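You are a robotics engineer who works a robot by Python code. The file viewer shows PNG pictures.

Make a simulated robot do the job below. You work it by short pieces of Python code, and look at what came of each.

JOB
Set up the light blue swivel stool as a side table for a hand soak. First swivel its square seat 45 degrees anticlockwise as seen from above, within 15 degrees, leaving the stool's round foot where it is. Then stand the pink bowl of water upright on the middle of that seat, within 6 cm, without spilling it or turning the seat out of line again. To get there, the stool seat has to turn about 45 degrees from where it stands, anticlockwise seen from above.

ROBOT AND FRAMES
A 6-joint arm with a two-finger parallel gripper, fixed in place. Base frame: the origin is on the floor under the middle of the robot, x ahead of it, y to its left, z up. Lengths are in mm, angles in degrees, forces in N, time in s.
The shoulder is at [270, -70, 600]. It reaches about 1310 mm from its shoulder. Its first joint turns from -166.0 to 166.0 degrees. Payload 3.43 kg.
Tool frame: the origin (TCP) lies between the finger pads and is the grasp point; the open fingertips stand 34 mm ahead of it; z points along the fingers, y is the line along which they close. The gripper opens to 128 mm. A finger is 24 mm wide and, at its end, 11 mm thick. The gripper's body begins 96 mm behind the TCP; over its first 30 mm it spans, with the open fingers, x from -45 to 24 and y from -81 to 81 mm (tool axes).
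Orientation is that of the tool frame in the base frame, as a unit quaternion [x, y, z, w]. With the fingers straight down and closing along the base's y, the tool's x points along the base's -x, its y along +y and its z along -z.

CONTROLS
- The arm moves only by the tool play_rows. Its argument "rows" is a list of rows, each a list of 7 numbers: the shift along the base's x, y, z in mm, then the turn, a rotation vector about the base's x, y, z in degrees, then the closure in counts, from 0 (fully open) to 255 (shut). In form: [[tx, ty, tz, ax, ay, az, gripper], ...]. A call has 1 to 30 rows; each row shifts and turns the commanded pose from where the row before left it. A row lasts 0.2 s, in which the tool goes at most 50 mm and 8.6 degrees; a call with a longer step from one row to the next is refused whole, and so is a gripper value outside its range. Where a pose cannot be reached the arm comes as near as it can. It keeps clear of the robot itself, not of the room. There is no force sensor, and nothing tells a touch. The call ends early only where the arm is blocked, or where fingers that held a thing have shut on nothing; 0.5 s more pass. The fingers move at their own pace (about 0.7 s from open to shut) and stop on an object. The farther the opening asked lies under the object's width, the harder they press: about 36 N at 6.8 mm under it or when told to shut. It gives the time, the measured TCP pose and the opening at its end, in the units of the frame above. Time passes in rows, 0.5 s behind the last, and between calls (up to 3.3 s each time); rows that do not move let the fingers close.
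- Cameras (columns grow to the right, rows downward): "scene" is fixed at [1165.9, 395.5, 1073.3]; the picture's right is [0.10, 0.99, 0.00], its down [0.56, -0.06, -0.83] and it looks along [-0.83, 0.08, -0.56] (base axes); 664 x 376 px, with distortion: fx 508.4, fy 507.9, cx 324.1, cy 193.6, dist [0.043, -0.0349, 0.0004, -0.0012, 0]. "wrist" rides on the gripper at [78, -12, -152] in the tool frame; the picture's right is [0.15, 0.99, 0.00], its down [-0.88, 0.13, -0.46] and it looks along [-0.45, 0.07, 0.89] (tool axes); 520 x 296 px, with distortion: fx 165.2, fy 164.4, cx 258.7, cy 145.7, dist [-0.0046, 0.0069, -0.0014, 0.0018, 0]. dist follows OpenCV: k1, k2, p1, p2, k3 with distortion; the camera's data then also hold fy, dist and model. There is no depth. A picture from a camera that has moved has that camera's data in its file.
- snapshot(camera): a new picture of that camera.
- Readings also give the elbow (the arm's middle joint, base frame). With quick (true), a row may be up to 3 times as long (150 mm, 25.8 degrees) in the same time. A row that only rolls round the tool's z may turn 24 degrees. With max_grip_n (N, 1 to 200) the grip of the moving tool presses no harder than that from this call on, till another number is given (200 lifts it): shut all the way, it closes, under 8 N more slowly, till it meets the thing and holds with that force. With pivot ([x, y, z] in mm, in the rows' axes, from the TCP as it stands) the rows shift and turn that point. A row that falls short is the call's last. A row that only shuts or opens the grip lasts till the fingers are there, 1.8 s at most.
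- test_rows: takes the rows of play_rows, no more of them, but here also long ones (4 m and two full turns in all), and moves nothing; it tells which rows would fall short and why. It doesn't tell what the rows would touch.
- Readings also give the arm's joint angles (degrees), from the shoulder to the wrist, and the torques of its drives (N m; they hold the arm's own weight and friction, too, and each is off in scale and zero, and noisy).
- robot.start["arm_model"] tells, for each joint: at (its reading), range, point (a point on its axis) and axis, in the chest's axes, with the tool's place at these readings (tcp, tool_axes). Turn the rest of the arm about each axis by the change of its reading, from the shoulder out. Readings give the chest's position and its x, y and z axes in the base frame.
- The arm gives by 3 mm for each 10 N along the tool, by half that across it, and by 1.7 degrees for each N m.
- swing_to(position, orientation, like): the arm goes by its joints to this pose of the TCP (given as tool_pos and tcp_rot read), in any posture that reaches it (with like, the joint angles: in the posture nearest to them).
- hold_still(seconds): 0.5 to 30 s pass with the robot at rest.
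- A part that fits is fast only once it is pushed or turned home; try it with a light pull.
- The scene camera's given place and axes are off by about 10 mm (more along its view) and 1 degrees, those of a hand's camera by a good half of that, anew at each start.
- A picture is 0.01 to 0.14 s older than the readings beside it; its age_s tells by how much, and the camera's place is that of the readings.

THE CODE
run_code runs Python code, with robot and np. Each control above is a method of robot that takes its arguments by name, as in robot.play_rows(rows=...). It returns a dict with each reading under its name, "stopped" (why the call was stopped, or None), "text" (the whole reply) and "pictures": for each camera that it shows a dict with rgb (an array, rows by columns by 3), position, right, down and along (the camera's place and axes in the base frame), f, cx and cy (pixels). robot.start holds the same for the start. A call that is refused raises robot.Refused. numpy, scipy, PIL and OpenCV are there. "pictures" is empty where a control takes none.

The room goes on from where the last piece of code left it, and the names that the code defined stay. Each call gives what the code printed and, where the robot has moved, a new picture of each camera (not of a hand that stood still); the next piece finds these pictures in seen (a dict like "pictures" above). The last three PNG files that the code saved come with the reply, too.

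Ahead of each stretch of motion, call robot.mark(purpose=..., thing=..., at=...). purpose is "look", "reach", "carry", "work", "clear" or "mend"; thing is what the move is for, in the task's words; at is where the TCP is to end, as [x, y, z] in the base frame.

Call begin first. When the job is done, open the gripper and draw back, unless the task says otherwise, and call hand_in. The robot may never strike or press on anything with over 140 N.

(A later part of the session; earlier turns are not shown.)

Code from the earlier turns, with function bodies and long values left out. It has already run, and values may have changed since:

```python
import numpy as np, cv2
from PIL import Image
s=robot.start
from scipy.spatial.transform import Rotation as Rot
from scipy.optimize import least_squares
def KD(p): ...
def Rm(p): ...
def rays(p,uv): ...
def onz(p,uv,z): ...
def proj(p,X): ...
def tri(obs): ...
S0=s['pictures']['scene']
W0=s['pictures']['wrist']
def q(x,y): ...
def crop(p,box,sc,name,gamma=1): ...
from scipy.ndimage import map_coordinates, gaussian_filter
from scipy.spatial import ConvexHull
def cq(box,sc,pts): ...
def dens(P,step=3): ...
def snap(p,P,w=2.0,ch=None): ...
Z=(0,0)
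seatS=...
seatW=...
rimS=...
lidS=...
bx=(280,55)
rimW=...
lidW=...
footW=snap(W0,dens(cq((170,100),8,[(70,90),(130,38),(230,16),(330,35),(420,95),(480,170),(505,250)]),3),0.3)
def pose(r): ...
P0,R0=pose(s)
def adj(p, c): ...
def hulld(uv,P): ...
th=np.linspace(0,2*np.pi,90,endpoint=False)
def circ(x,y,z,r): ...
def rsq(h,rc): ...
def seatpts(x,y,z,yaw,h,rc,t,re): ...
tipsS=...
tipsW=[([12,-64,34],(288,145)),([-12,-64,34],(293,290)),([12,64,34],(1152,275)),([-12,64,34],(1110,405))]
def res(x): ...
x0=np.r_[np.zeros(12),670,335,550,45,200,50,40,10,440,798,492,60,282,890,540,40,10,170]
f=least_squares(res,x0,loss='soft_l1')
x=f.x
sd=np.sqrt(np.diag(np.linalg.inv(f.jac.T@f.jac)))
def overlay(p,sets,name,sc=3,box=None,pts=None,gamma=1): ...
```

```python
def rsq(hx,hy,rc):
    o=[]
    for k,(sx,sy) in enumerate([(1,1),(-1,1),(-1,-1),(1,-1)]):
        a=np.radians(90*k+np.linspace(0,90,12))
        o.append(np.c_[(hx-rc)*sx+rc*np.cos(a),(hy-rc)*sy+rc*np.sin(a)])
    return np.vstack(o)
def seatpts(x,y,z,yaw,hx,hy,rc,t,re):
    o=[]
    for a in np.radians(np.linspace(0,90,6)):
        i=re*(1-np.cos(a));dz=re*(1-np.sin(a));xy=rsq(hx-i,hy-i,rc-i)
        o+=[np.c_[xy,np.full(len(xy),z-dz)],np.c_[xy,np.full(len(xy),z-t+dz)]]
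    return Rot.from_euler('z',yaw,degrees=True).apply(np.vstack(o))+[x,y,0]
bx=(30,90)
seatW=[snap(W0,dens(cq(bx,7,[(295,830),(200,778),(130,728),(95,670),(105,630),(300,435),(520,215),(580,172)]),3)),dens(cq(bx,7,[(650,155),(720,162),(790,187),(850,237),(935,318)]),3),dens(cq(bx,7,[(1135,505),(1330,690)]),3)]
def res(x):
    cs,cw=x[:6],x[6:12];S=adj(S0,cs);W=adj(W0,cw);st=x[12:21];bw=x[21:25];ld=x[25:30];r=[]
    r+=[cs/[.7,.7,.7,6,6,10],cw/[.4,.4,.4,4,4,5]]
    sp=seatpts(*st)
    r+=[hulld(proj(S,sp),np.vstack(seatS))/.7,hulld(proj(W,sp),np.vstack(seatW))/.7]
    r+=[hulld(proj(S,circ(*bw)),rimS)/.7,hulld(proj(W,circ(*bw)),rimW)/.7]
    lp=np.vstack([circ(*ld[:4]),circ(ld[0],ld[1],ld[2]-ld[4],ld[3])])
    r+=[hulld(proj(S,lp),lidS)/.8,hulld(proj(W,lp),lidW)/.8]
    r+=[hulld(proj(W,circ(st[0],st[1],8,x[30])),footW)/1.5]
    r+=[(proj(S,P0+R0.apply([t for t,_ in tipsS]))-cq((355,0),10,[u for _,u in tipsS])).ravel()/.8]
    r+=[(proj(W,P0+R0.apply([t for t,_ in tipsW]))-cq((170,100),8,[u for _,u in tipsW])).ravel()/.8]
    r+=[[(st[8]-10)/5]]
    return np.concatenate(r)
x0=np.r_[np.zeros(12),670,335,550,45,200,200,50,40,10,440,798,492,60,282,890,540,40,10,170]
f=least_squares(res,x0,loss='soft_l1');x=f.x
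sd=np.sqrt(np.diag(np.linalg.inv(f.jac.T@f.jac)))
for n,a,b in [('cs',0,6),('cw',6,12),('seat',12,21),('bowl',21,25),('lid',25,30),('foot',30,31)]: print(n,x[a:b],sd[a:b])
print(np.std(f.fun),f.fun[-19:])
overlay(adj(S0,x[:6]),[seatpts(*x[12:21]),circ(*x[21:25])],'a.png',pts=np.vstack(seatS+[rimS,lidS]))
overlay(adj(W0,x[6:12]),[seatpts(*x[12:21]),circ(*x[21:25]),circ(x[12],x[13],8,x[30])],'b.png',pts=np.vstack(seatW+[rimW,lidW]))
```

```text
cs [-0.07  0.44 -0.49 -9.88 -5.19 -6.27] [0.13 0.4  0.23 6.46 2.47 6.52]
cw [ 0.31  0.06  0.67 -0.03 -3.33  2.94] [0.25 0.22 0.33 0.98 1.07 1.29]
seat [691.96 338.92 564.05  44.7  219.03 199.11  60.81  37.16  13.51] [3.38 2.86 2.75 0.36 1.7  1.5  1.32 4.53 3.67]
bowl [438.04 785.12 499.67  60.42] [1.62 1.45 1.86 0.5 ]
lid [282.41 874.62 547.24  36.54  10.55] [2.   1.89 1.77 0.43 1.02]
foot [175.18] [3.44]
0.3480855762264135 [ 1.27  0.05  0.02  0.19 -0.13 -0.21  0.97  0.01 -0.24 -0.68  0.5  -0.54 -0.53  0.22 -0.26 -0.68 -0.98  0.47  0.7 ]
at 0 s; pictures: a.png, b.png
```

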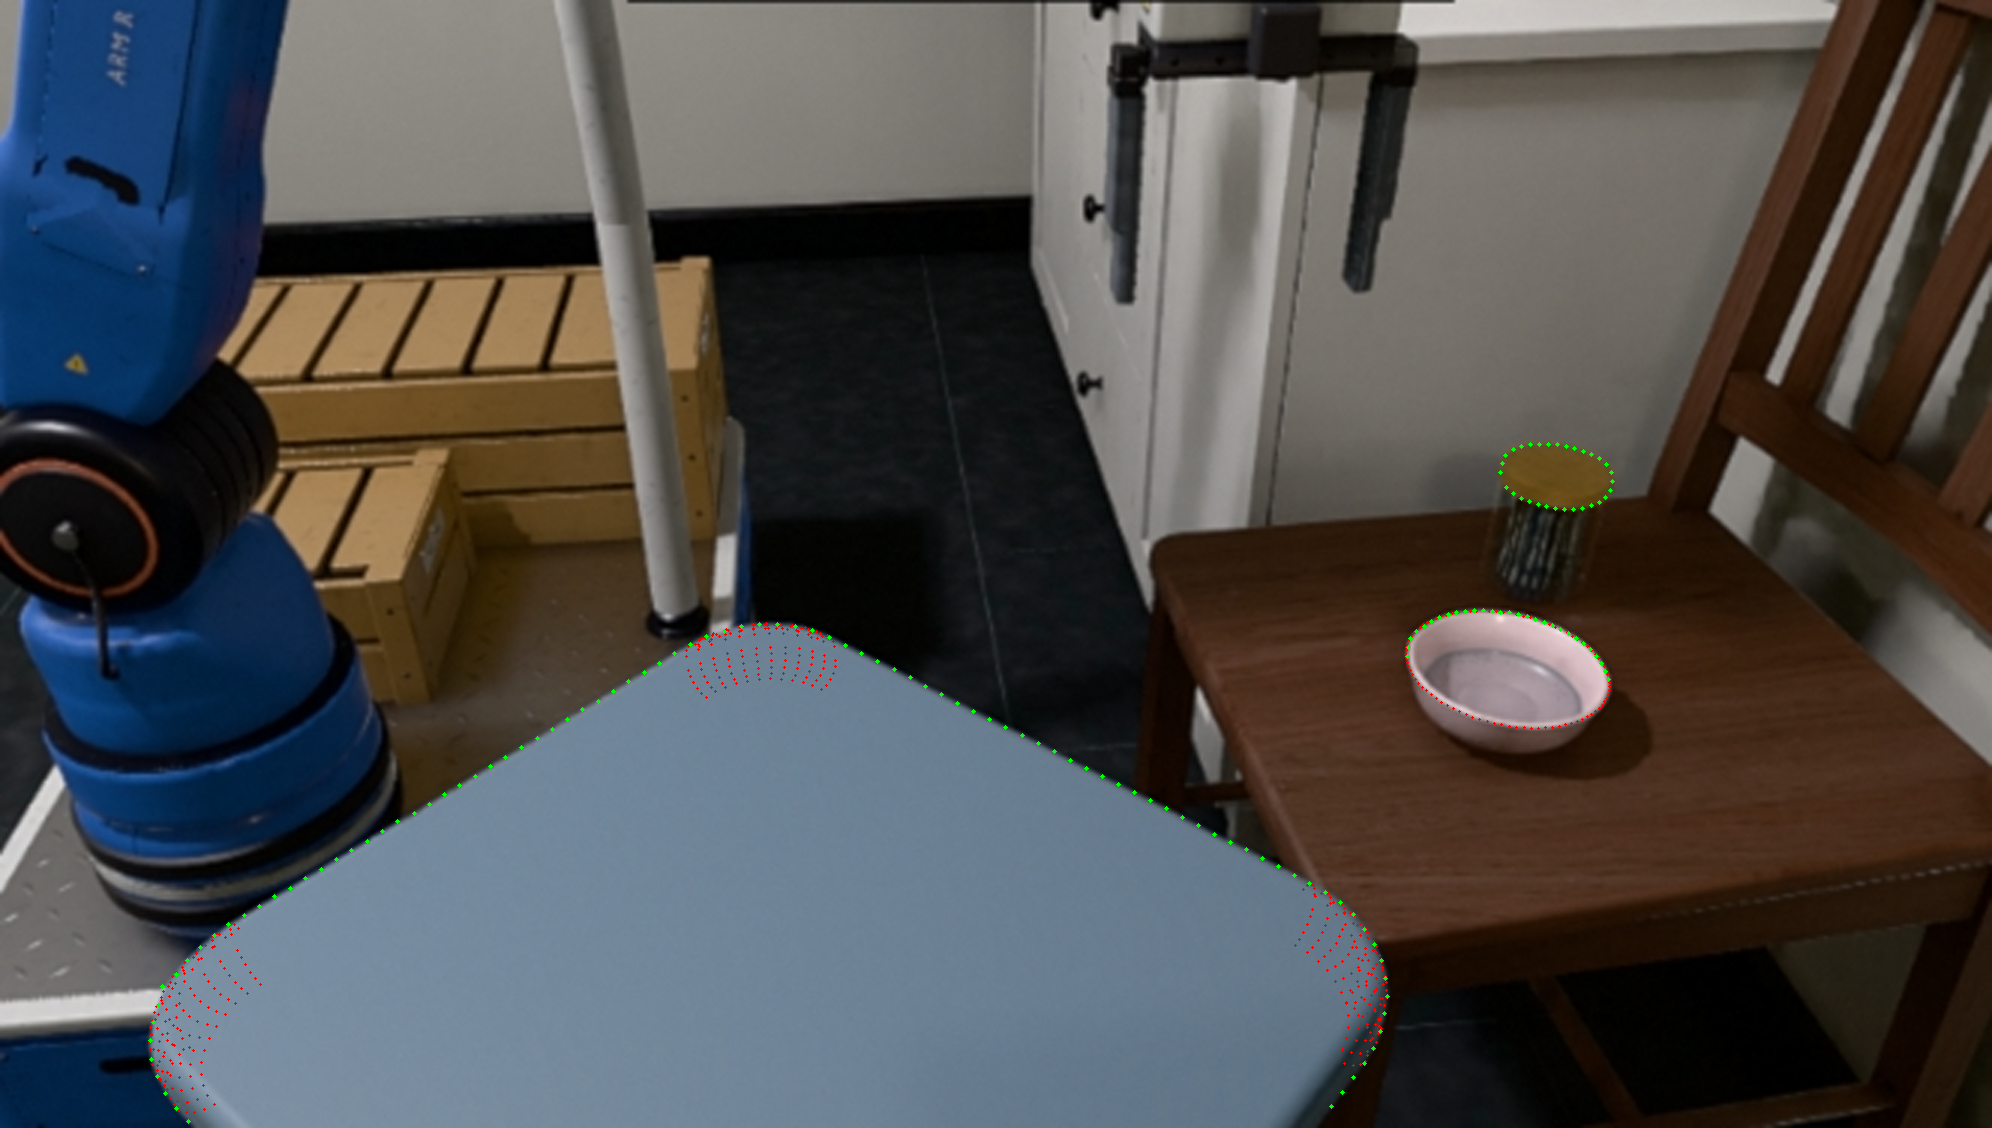

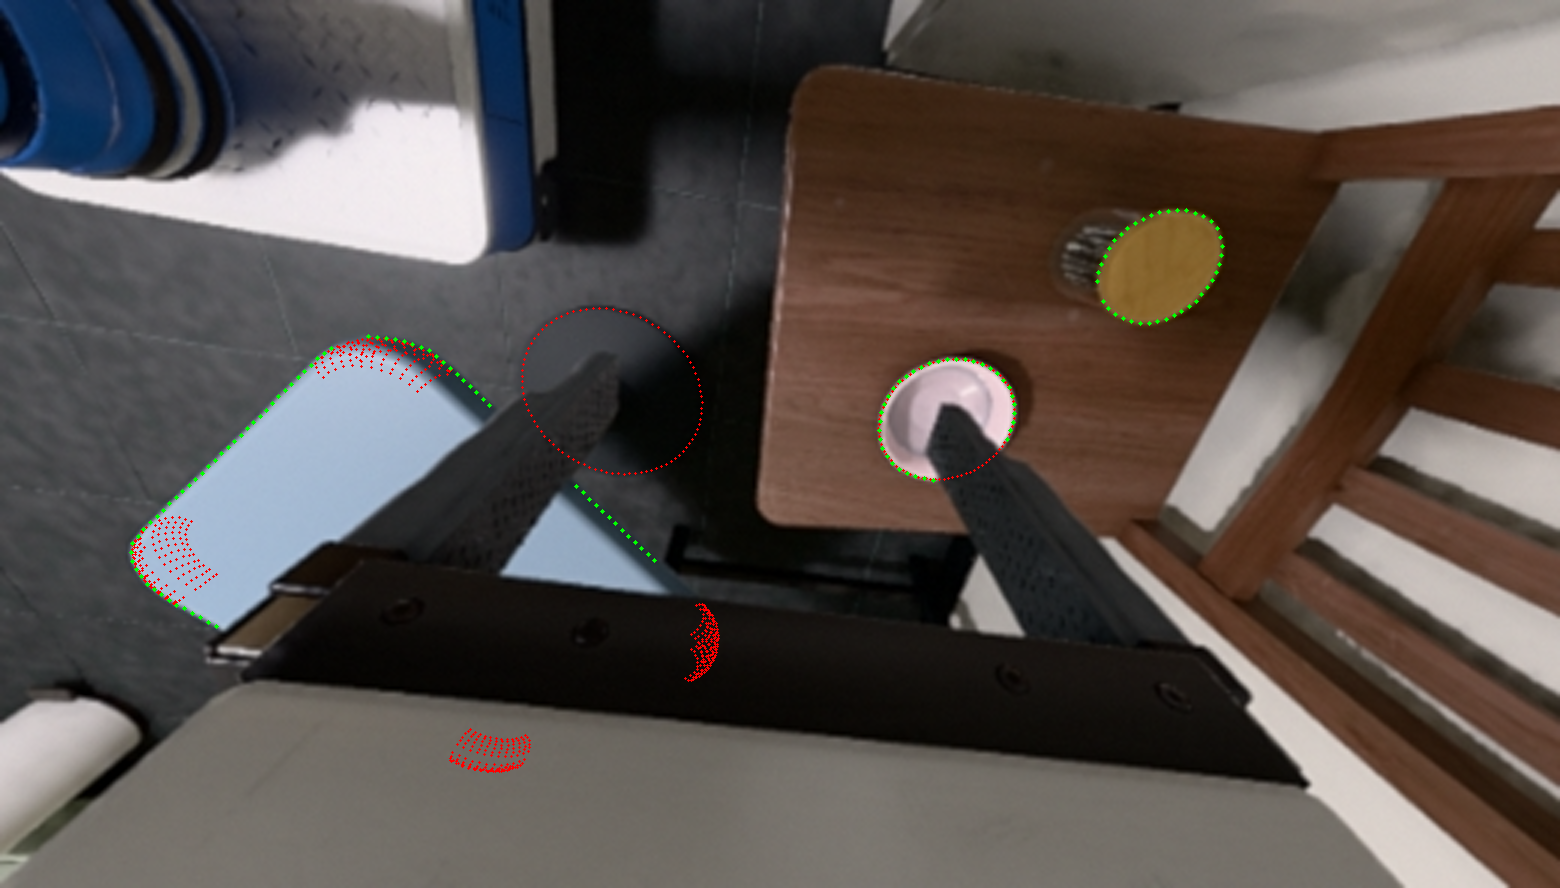

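```python
X0=x.copy(); seat0=x[12:21].copy()
DOWN=Rot.from_quat([0,1,0,0])
def Ryaw(a): return Rot.from_euler('z',a,degrees=True)*DOWN
def ease(n,kind='cos'):
    t=np.linspace(0,1,n+1)
    return (1-np.cos(np.pi*t))/2 if kind=='cos' else t**3*(10-15*t+6*t*t)
from math import comb
def bez(C,u):
    C=np.array(C,float);m=len(C)-1;t=np.linspace(0,1,400)
    B=sum(comb(m,i)*(t**i*(1-t)**(m-i))[:,None]*C[i] for i in range(m+1))
    d=np.r_[0,np.cumsum(np.linalg.norm(np.diff(B,axis=0),axis=1))];d/=d[-1]
    return np.c_[[np.interp(u,d,B[:,k]) for k in range(3)]].T
def torows(Ps,Rs,g):
    g=np.broadcast_to(g,(len(Ps)-1,))
    return [[*map(float,Ps[i+1]-Ps[i]),*map(float,np.degrees((Rs[i+1]*Rs[i].inv()).as_rotvec())),int(round(g[i]))] for i in range(len(Ps)-1)]
def slerp(Ra,Rb,u):
    v=(Rb*Ra.inv()).as_rotvec();return [Rot.from_rotvec(v*a)*Ra for a in u]
def seatxy(st,xl,yl,z,dyaw=0):
    return Rot.from_euler('z',st[3]+dyaw,degrees=True).apply([xl,yl,0])+[st[0],st[1],z]
A=seatxy(seat0,250,118,640);print(A)
u=ease(16)
Ps=bez([P0,[600,610,757],A+[-20,0,70],A],u);Rs=slerp(R0,Ryaw(seat0[3]-90),u)
rows1=torows(Ps,Rs,np.clip(np.linspace(30,400,16),0,255))
print(np.array(rows1), np.linalg.norm(np.array(rows1)[:,:3],axis=1).max())
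Pt=[P0,A,seatxy(seat0,240,118,562),seatxy(seat0,230,118,562,22),seatxy(seat0,230,118,562,45),np.array([438,785,600]),np.array([438,785,505]),np.array([438,785,650]),np.array([692,339,650]),np.array([692,339,610])]
Rt=[R0,Ryaw(-45),Ryaw(-45),Ryaw(-23),Ryaw(0),Ryaw(0),Ryaw(0),Ryaw(0),Ryaw(0),Ryaw(0)]
print(robot.test_rows(rows=torows(Pt,Rt,255))['text'])
print(onz(adj(W0,x[6:12]),[(225,177),(223,188),(305,197),(320,180)],10))
```

```text
[786.65 598.65 640.  ]
[[  4.52  -0.16  -0.01   0.    -0.    -0.44  30.  ]
 [ 13.4   -0.49  -0.08   0.    -0.    -1.29  55.  ]
 [ 21.75  -0.82  -0.32   0.    -0.01  -2.09  79.  ]
 [ 29.27  -1.14  -0.84   0.    -0.01  -2.82 104.  ]
 [ 35.63  -1.45  -1.7    0.    -0.01  -3.43 129.  ]
 [ 40.59  -1.74  -2.95   0.01  -0.01  -3.92 153.  ]
 [ 43.91  -1.99  -4.58   0.01  -0.01  -4.25 178.  ]
 [ 45.44  -2.17  -6.56   0.01  -0.02  -4.42 203.  ]
 [ 45.05  -2.26  -8.83   0.01  -0.02  -4.42 227.  ]
 [ 42.66  -2.23 -11.29   0.01  -0.01  -4.25 252.  ]
 [ 38.26  -2.06 -13.78   0.01  -0.01  -3.92 255.  ]
 [ 31.83  -1.73 -16.02   0.    -0.01  -3.43 255.  ]
 [ 23.51  -1.24 -17.36   0.    -0.01  -2.82 255.  ]
 [ 14.13  -0.66 -16.48   0.    -0.01  -2.09 255.  ]
 [  6.08  -0.19 -11.92   0.    -0.    -1.29 255.  ]
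 [  1.42  -0.01  -4.3    0.    -0.    -0.44 255.  ]] 45.960964574902576
every row is in reach
[[1002.1   483.71   10.  ]
 [1102.4   475.76   10.  ]
 [1090.26 1069.61   10.  ]
 [ 922.39 1125.88   10.  ]]
at 0 s; pictures: scene, wrist
```

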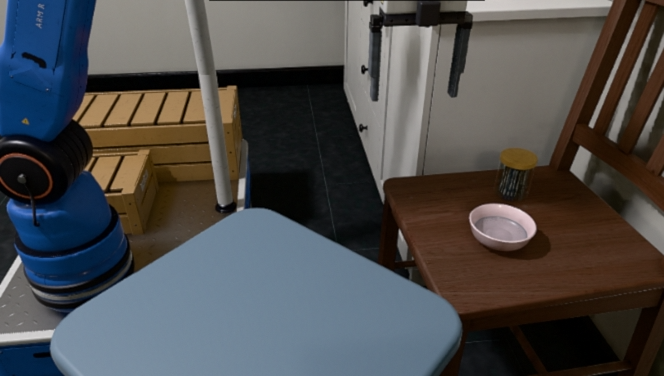

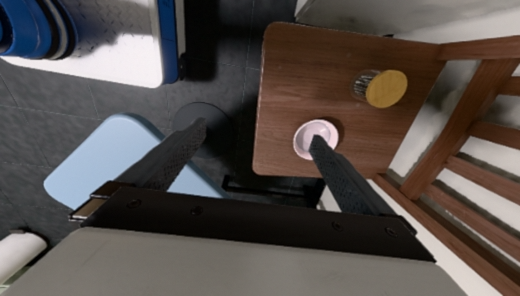

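```python
robot.mark(purpose="reach",thing="seat of the light blue swivel stool",at=[float(v) for v in A])
r1=robot.play_rows(rows=rows1);print(r1['text']);print(r1['pictures'].keys())
```

```text
time_s: 4.5
tool_pos: [785.8, 597.8, 642.1]
tcp_rot: [0.385, 0.923, -0.002, 0.0]
opening: 0.0
joint angles: [-52.4, 36.0, 0.0, 75.9, 0.0, 68.1, 97.6]
joint torques: [1.38, -49.25, -2.83, -15.84, -0.05, 0.17, -0.12]
elbow: [498.8, 226.8, 1034.4]
joints allow a turn about the tool's z of: [70.0, -270.0]
chest position: [270.8, 0.8, 598.0]
chest axes: [[1.0, 0.0, -0.0018], [0.0, 1.0, -0.0015], [0.0018, 0.0015, 1.0]]
dict_keys([])
at 4 s; pictures: scene, wrist
```

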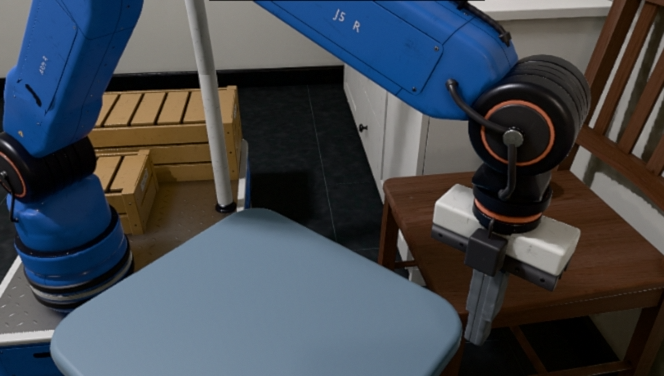

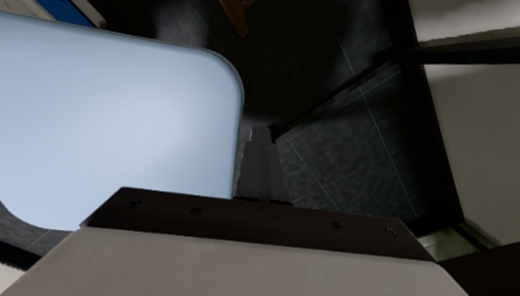

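```python
S1,W1=seen['scene'],seen['wrist']
print({k:v for k,v in W1.items() if k!='rgb'})
sn=robot.snapshot(camera='wrist');print(sn['text'])
P1,R1=pose(sn) if 'tool_pos' in sn else pose(r1)
W1=sn['pictures']['wrist']
tipc=np.array([[a,b,34] for a in(-12,12) for b in (-11,0,11)])
overlay(adj(W1,x[6:12]),[seatpts(*x[12:21]),P1+R1.apply(tipc)],'a.png',gamma=.7)
overlay(adj(S1,x[:6]),[seatpts(*x[12:21]),P1+R1.apply(tipc)],'b.png',sc=10,box=(430,260,540,370),gamma=.7)
```

```text
{'position': array([724. , 644.8, 794.5]), 'right': array([ 0.6,  0.8, -0. ]), 'down': array([ 0.71, -0.53,  0.45]), 'along': array([ 0.36, -0.27, -0.89]), 'f': 165.2, 'cx': 258.7, 'cy': 145.7, 'fy': 164.4, 'dist': array([-0.  ,  0.01, -0.  ,  0.  ,  0.  ]), 'model': 'radial', 'age_s': 0.034}
taken
at 4 s; pictures: a.png, b.png
```

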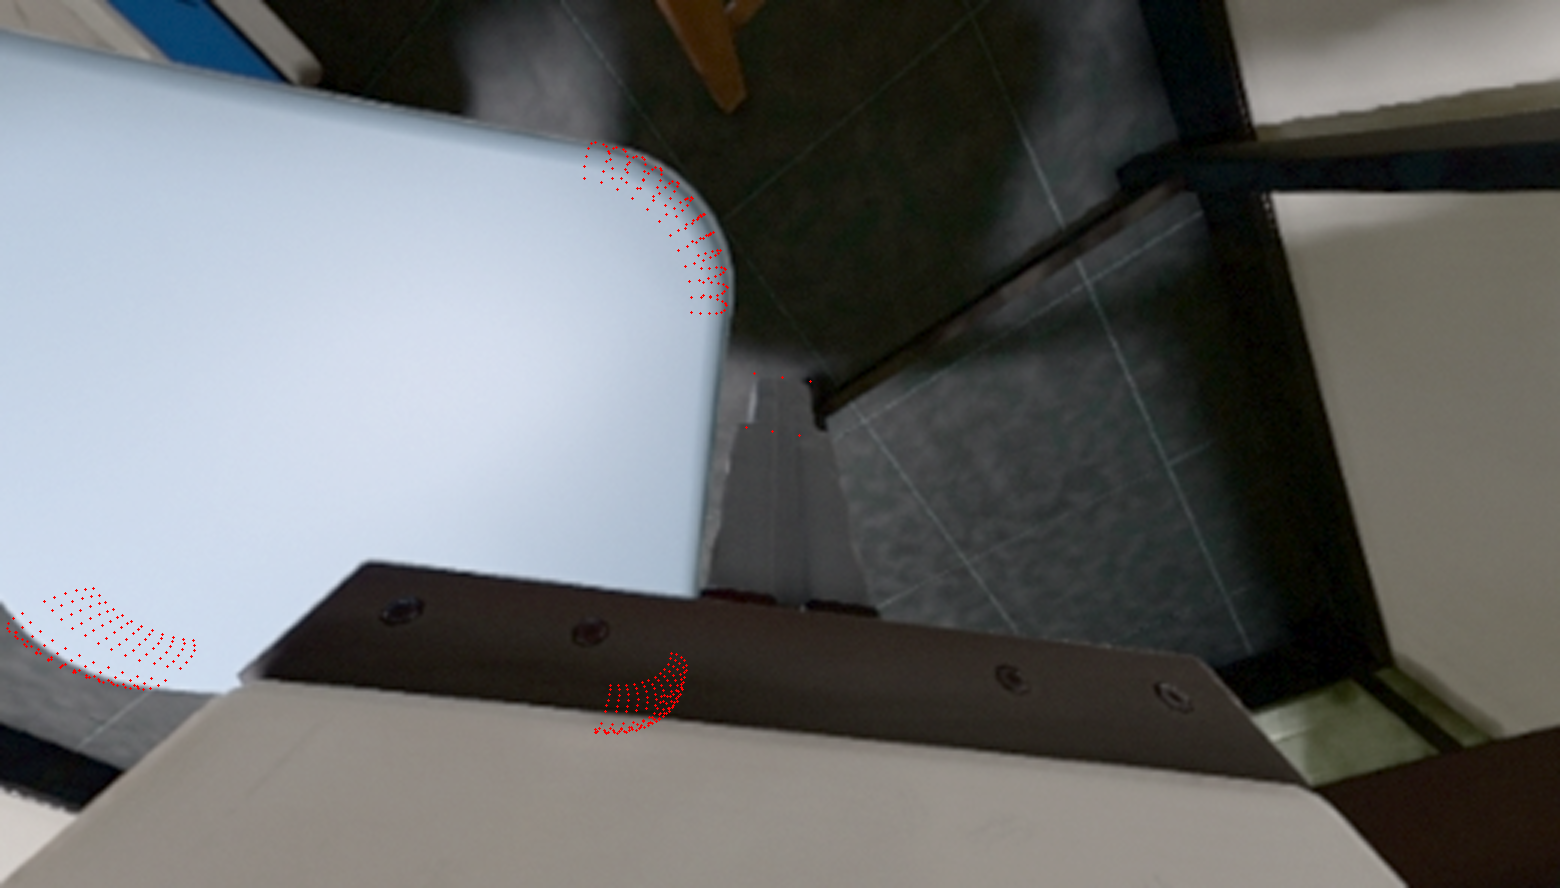

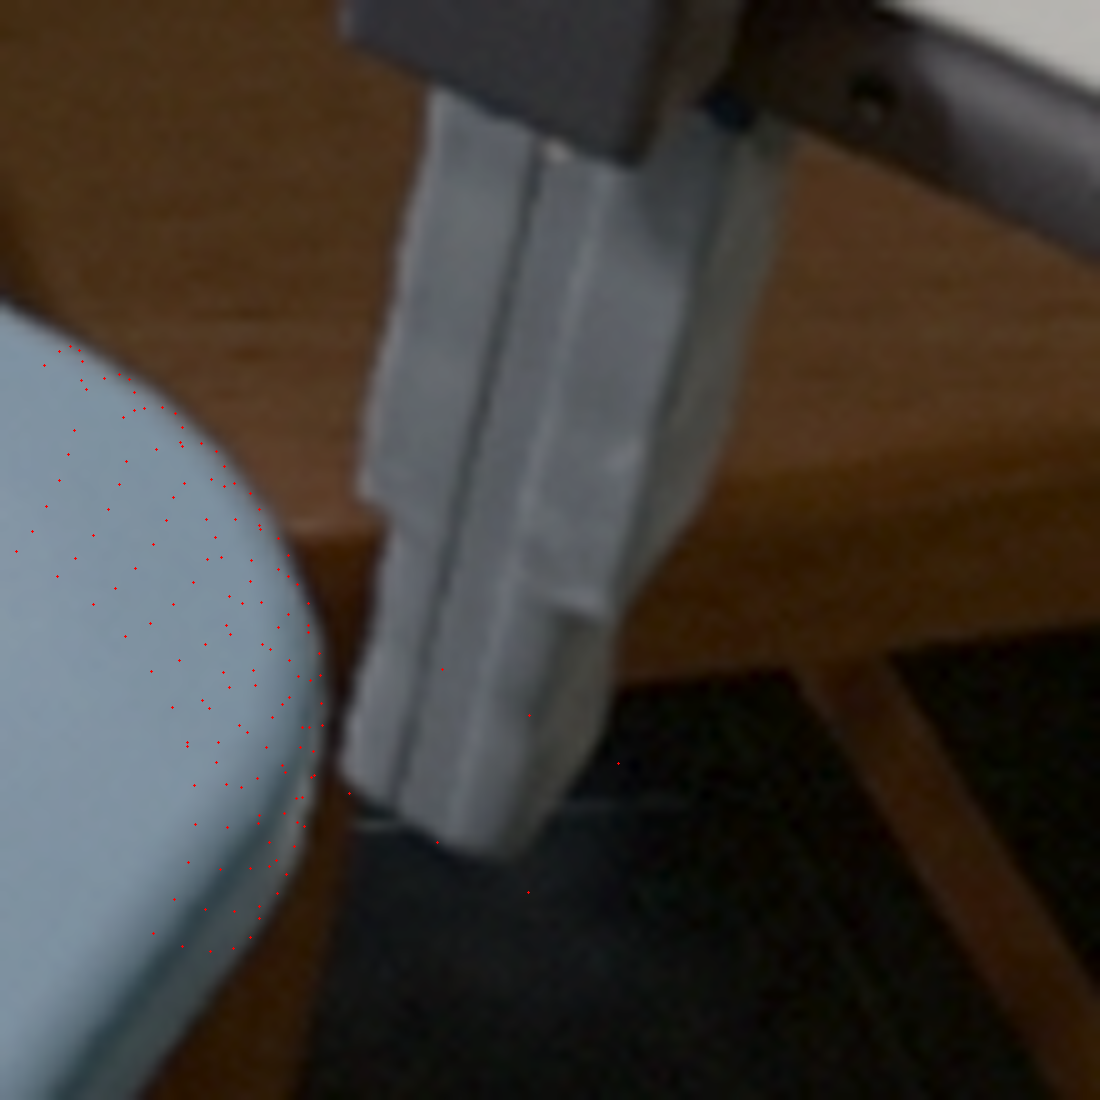

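```python
seatW1=[snap(W1,dens(cq(Z,3,[(170,63),(280,84)]),5)),snap(W1,dens(cq(Z,3,[(340,96),(600,140),(650,157),(700,198),(728,250),(734,300),(722,400),(712,490)]),5),1.2),snap(W1,dens(cq(Z,3,[(8,610),(40,645),(90,674),(150,689),(205,692)]),4))]
tipsS1=[([-12,0,34],(395,815))]
def res(x):
    cs,cw=x[:6],x[6:12];S=adj(S0,cs);W=adj(W0,cw);st=x[12:21];bw=x[21:25];ld=x[25:30];r=[]
    r+=[cs/[.7,.7,.7,6,6,10],cw/[.4,.4,.4,4,4,5]]
    sp=seatpts(*st)
    r+=[hulld(proj(S,sp),np.vstack(seatS))/.7,hulld(proj(W,sp),np.vstack(seatW))/.7]
    Wb=adj(W1,cw)
    r+=[hulln(Wb,sp,np.vstack(seatW1))/.7]
    r+=[hulld(proj(S,circ(*bw)),rimS)/.7,hulld(proj(W,circ(*bw)),rimW)/.7]
    lp=np.vstack([circ(*ld[:4]),circ(ld[0],ld[1],ld[2]-ld[4],ld[3])])
    r+=[hulld(proj(S,lp),lidS)/.8,hulld(proj(W,lp),lidW)/.8]
    r+=[hulld(proj(W,circ(st[0],st[1],8,x[30])),footW)/1.5]
    r+=[(proj(S,P0+R0.apply([t for t,_ in tipsS]))-cq((355,0),10,[u for _,u in tipsS])).ravel()/.8]
    r+=[(proj(W,P0+R0.apply([t for t,_ in tipsW]))-cq((170,100),8,[u for _,u in tipsW])).ravel()/.8]
    r+=[(proj(S,P1+R1.apply([t for t,_ in tipsS1]))-cq((430,260),10,[u for _,u in tipsS1])).ravel()/.8]
    r+=[[(st[8]-10)/5]]
    return np.concatenate(r)
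def hulln(p,X,P):
    c=(X-p['position'])@Rm(p).T;c=c[c[:,2]>10];uv=c[:,:2]/c[:,2:]*p['f']
    d=rays(p,P)@Rm(p).T
    return hulld(uv,d[:,:2]/d[:,2:]*p['f'])
f=least_squares(res,x,loss='soft_l1');x=f.x
sd=np.sqrt(np.diag(np.linalg.inv(f.jac.T@f.jac)))
for n,a,b in [('cs',0,6),('cw',6,12),('seat',12,21),('bowl',21,25),('lid',25,30),('foot',30,31)]: print(n,x[a:b],sd[a:b])
print(np.std(f.fun),f.fun[-21:])
seat0=x[12:21].copy()
```

```text
cs [ -0.01   0.61  -0.08  -7.47  -3.66 -13.49] [0.11 0.17 0.09 2.63 1.73 1.26]
cw [ 0.16 -0.17  1.03  0.22 -2.64  1.39] [0.21 0.11 0.16 0.83 0.96 1.03]
seat [696.25 339.86 559.05  45.3  220.07 200.33  60.3   32.08   8.55] [0.9  0.58 1.95 0.13 0.68 0.67 0.84 3.55 2.74]
bowl [436.75 788.15 497.91  60.91] [1.16 1.11 1.1  0.39]
lid [279.37 877.11 546.24  36.82  10.72] [1.36 1.58 1.29 0.4  1.02]
foot [179.19] [2.72]
0.4016398658285441 [ 1.81 -0.34  0.62 -0.25 -0.15  0.04  0.91  0.31 -0.11 -0.42  0.1  -0.88 -1.11 -0.26 -1.89 -0.29 -2.61  0.65  1.16  0.16 -0.29]
at 4 s; pictures: none, as the robot has not moved
```

```python
cmdP=A.copy();cmdR=Ryaw(X0[15]-90)
def play(Ps,Rs,g,**k):
    global cmdP,cmdR
    r=robot.play_rows(rows=torows(Ps,Rs,g),**k);cmdP=np.array(Ps[-1]);cmdR=Rs[-1]
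    print(r['stopped'],'cmd',cmdP,'pos',r['tool_pos'],r['tcp_rot'],'open',r['opening'],'tq',r['joint torques'],'t',r['time_s']);return r
YL=121
B=seatxy(seat0,237,YL,563)
u=ease(6)
robot.mark(purpose="reach",thing="seat of the light blue swivel stool",at=B.tolist())
r2=play(bez([cmdP,cmdP+[0,0,-60],B],u),slerp(cmdR,Ryaw(seat0[3]-90),u),255)
u=ease(11);sa=u*15-3   # the first 3 'degrees' close the gap
Ps=[seatxy(seat0,230.5+6.5*max(0,-a)/3,YL,563,max(a,0)) for a in sa];Rs=[Ryaw(seat0[3]-90+max(a,0)) for a in sa]
robot.mark(purpose="work",thing="seat of the light blue swivel stool",at=Ps[-1].tolist())
r3=play(Ps,Rs,255)
```

```text
None cmd [776.97 593.43 563.  ] pos [775.6, 592.2, 564.0] [0.381, 0.925, -0.001, 0.003] open 0.0 tq [0.44, -50.78, -2.68, -14.7, -0.07, 0.01, -0.05] t 6.1
None cmd [718.97 599.2  563.  ] pos [717.9, 599.9, 565.1] [0.283, 0.959, 0.005, 0.003] open 0.0 tq [1.35, -48.76, -2.52, -11.73, -0.33, 1.69, -0.2] t 8.6
at 9 s; pictures: scene, wrist
```

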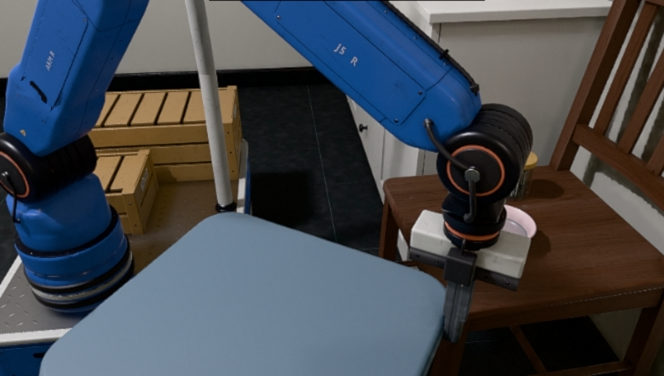

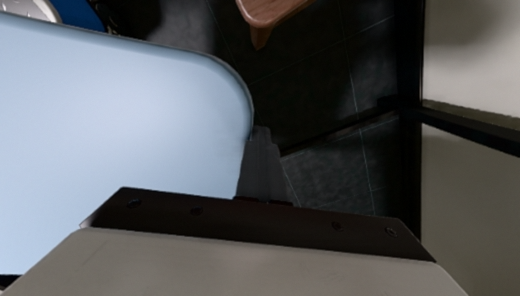

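```python
S3,W3=seen['scene'],seen['wrist']
def seatmeas(Sx,yaw,excl=None,name='a.png'):
    S=adj(Sx,x[:6]);a=Sx['rgb'].astype(float)
    hsv=cv2.cvtColor(Sx['rgb'],cv2.COLOR_RGB2HSV)
    m=((hsv[...,0]>92)&(hsv[...,0]<115)&(hsv[...,1]>40)&(hsv[...,1]<130)&(hsv[...,2]>70)).astype(np.uint8)
    m=cv2.morphologyEx(m,cv2.MORPH_OPEN,np.ones((5,5)))
    cs,_=cv2.findContours(m,cv2.RETR_EXTERNAL,cv2.CHAIN_APPROX_NONE);c=max(cs,key=cv2.contourArea)[:,0].astype(float)
    c=c[c[:,1]<372][::3]
    if excl: c=c[~excl(c)]
    def rs(v):
        st=seat0.copy();st[[0,1,3]]=v;return hulld(proj(S,seatpts(*st)),c)+.5
    ff=least_squares(rs,[seat0[0],seat0[1],yaw],loss='cauchy',f_scale=1.)
    st=seat0.copy();st[[0,1,3]]=ff.x;overlay(S,[seatpts(*st)],name,sc=2,pts=c)
    return ff.x,np.median(np.abs(ff.fun))
print(seatmeas(S0,45));print(seatmeas(S3,57))
```

```text
(array([695.74, 339.46,  45.22]), np.float64(0.4088966446858855))
(array([695.76, 339.16,  56.86]), np.float64(0.4981251477603714))
at 9 s; pictures: a.png
```

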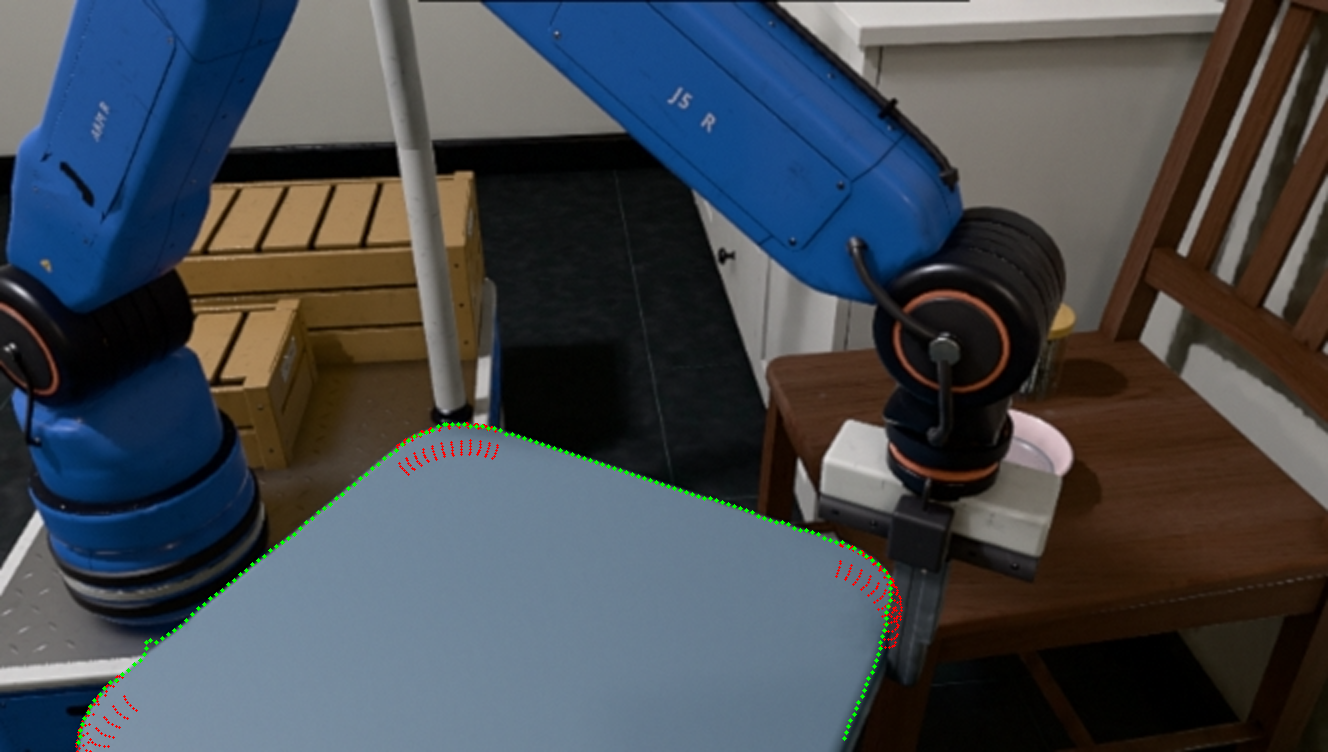

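```python
sa=12+ease(17)*33.4
Ps=[seatxy(seat0,230.5,YL,563,a) for a in sa];Rs=[Ryaw(seat0[3]-90+a) for a in sa]
robot.mark(purpose="work",thing="seat of the light blue swivel stool",at=Ps[-1].tolist())
r4=play(Ps,Rs,255)
S4=robot.snapshot(camera='scene')['pictures']['scene']
print(seatmeas(S4,90))
```

```text
None cmd [572.46 568.88 563.  ] pos [570.4, 570.5, 565.1] [-0.003, 1.0, 0.002, 0.002] open 0.0 tq [5.31, -42.85, -2.6, -10.29, -1.56, 1.98, -0.17] t 12.4
(array([696.56, 339.19,  90.58]), np.float64(0.29649424003429203))
at 12 s; pictures: scene, wrist, a.png
```

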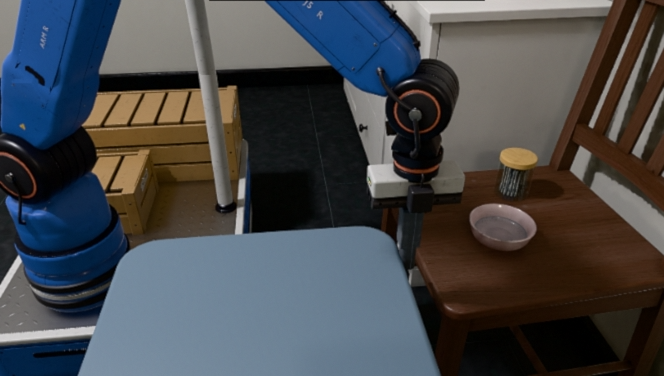

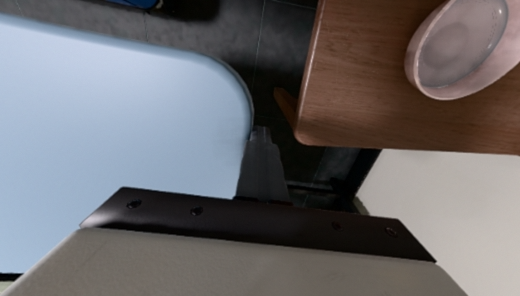

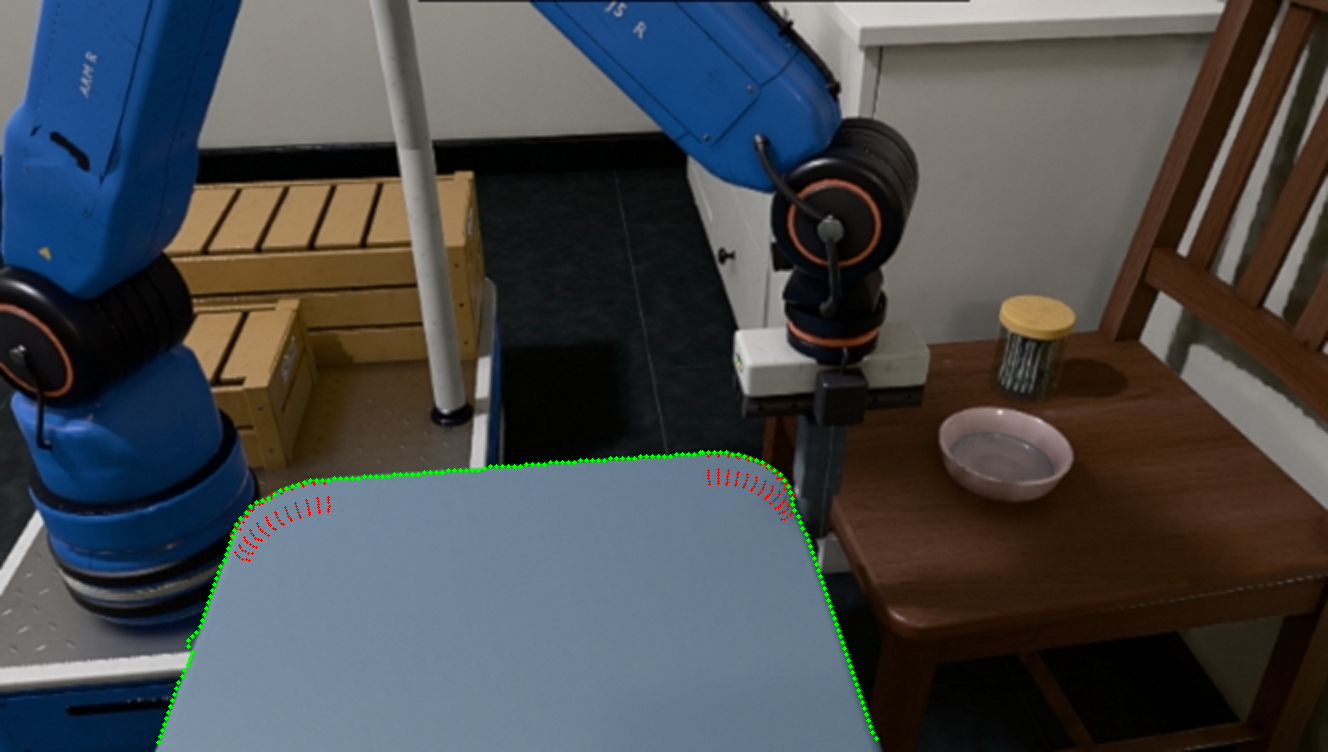

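```python
W4=seen['wrist'];P4,R4=pose(r4)
H=np.array([437.,788.,560.])
u=ease(11)
Ps=bez([cmdP,cmdP+[0,90,35],H+[15,-25,70],H],u);Rs=slerp(cmdR,Ryaw(0),u)
g=[255 if p[1]<640 else 0 for p in Ps[1:]]
print(np.c_[Ps[1:],g])
robot.mark(purpose="reach",thing="pink bowl of water",at=H.tolist())
r5=play(Ps,Rs,g)
```

```text
[[572.32 574.22 565.07 255.  ]
 [570.44 589.77 570.95 255.  ]
 [563.77 613.78 579.51 255.  ]
 [550.35 643.43 588.86   0.  ]
 [530.54 675.61 596.81   0.  ]
 [506.52 707.61 601.25   0.  ]
 [481.52 737.01 600.21   0.  ]
 [459.48 761.36 592.25   0.  ]
 [444.66 777.96 578.37   0.  ]
 [438.35 785.93 565.17   0.  ]
 [437.   788.   560.     0.  ]]
None cmd [437. 788. 560.] pos [434.5, 786.1, 561.6] [-0.003, 1.0, 0.001, 0.0] open 127.8 tq [0.96, -53.59, -2.76, -14.49, -0.04, 0.04, 0.04] t 15.2
at 15 s; pictures: scene, wrist
```

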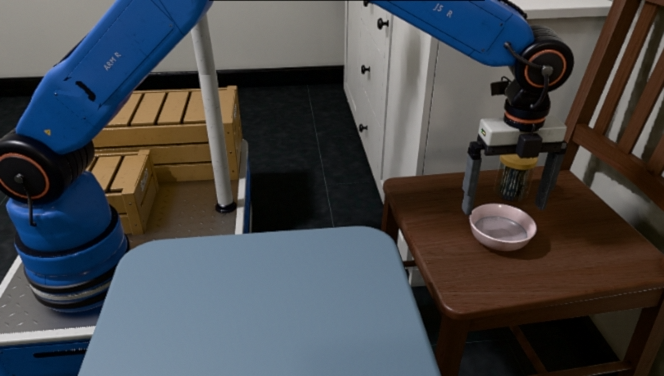

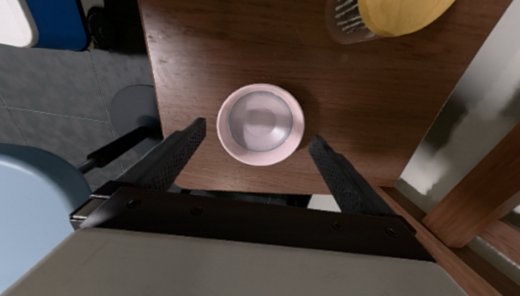

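```python
S5,W5=seen['scene'],seen['wrist'];P5,R5=pose(r5)
print(W5['position'],P5+R5.apply([78,-12,-152]), W0['position'],P0+R0.apply([78,-12,-152]))
tipo=np.array([[a,b,34] for a in(-12,12) for b in (-64,64)])
overlay(adj(W5,x[6:12]),[circ(*x[21:25]),P5+R5.apply(tipo)],'a.png',sc=10,box=(185,70,340,180),gamma=.7)
overlay(adj(S5,x[:6]),[circ(*x[21:25]),P5+R5.apply(tipo)],'b.png',sc=12,box=(450,170,570,265),gamma=.7)
overlay(adj(W4,x[6:12]),[circ(*x[21:25])],'c.png',sc=6,box=(280,0,520,170),gamma=.7)
```

```text
[357.6 775.  714.7] [356.57 773.33 713.58] [271.9 607.7 910.9] [271.5  607.3  909.18]
at 15 s; pictures: a.png, b.png, c.png
```

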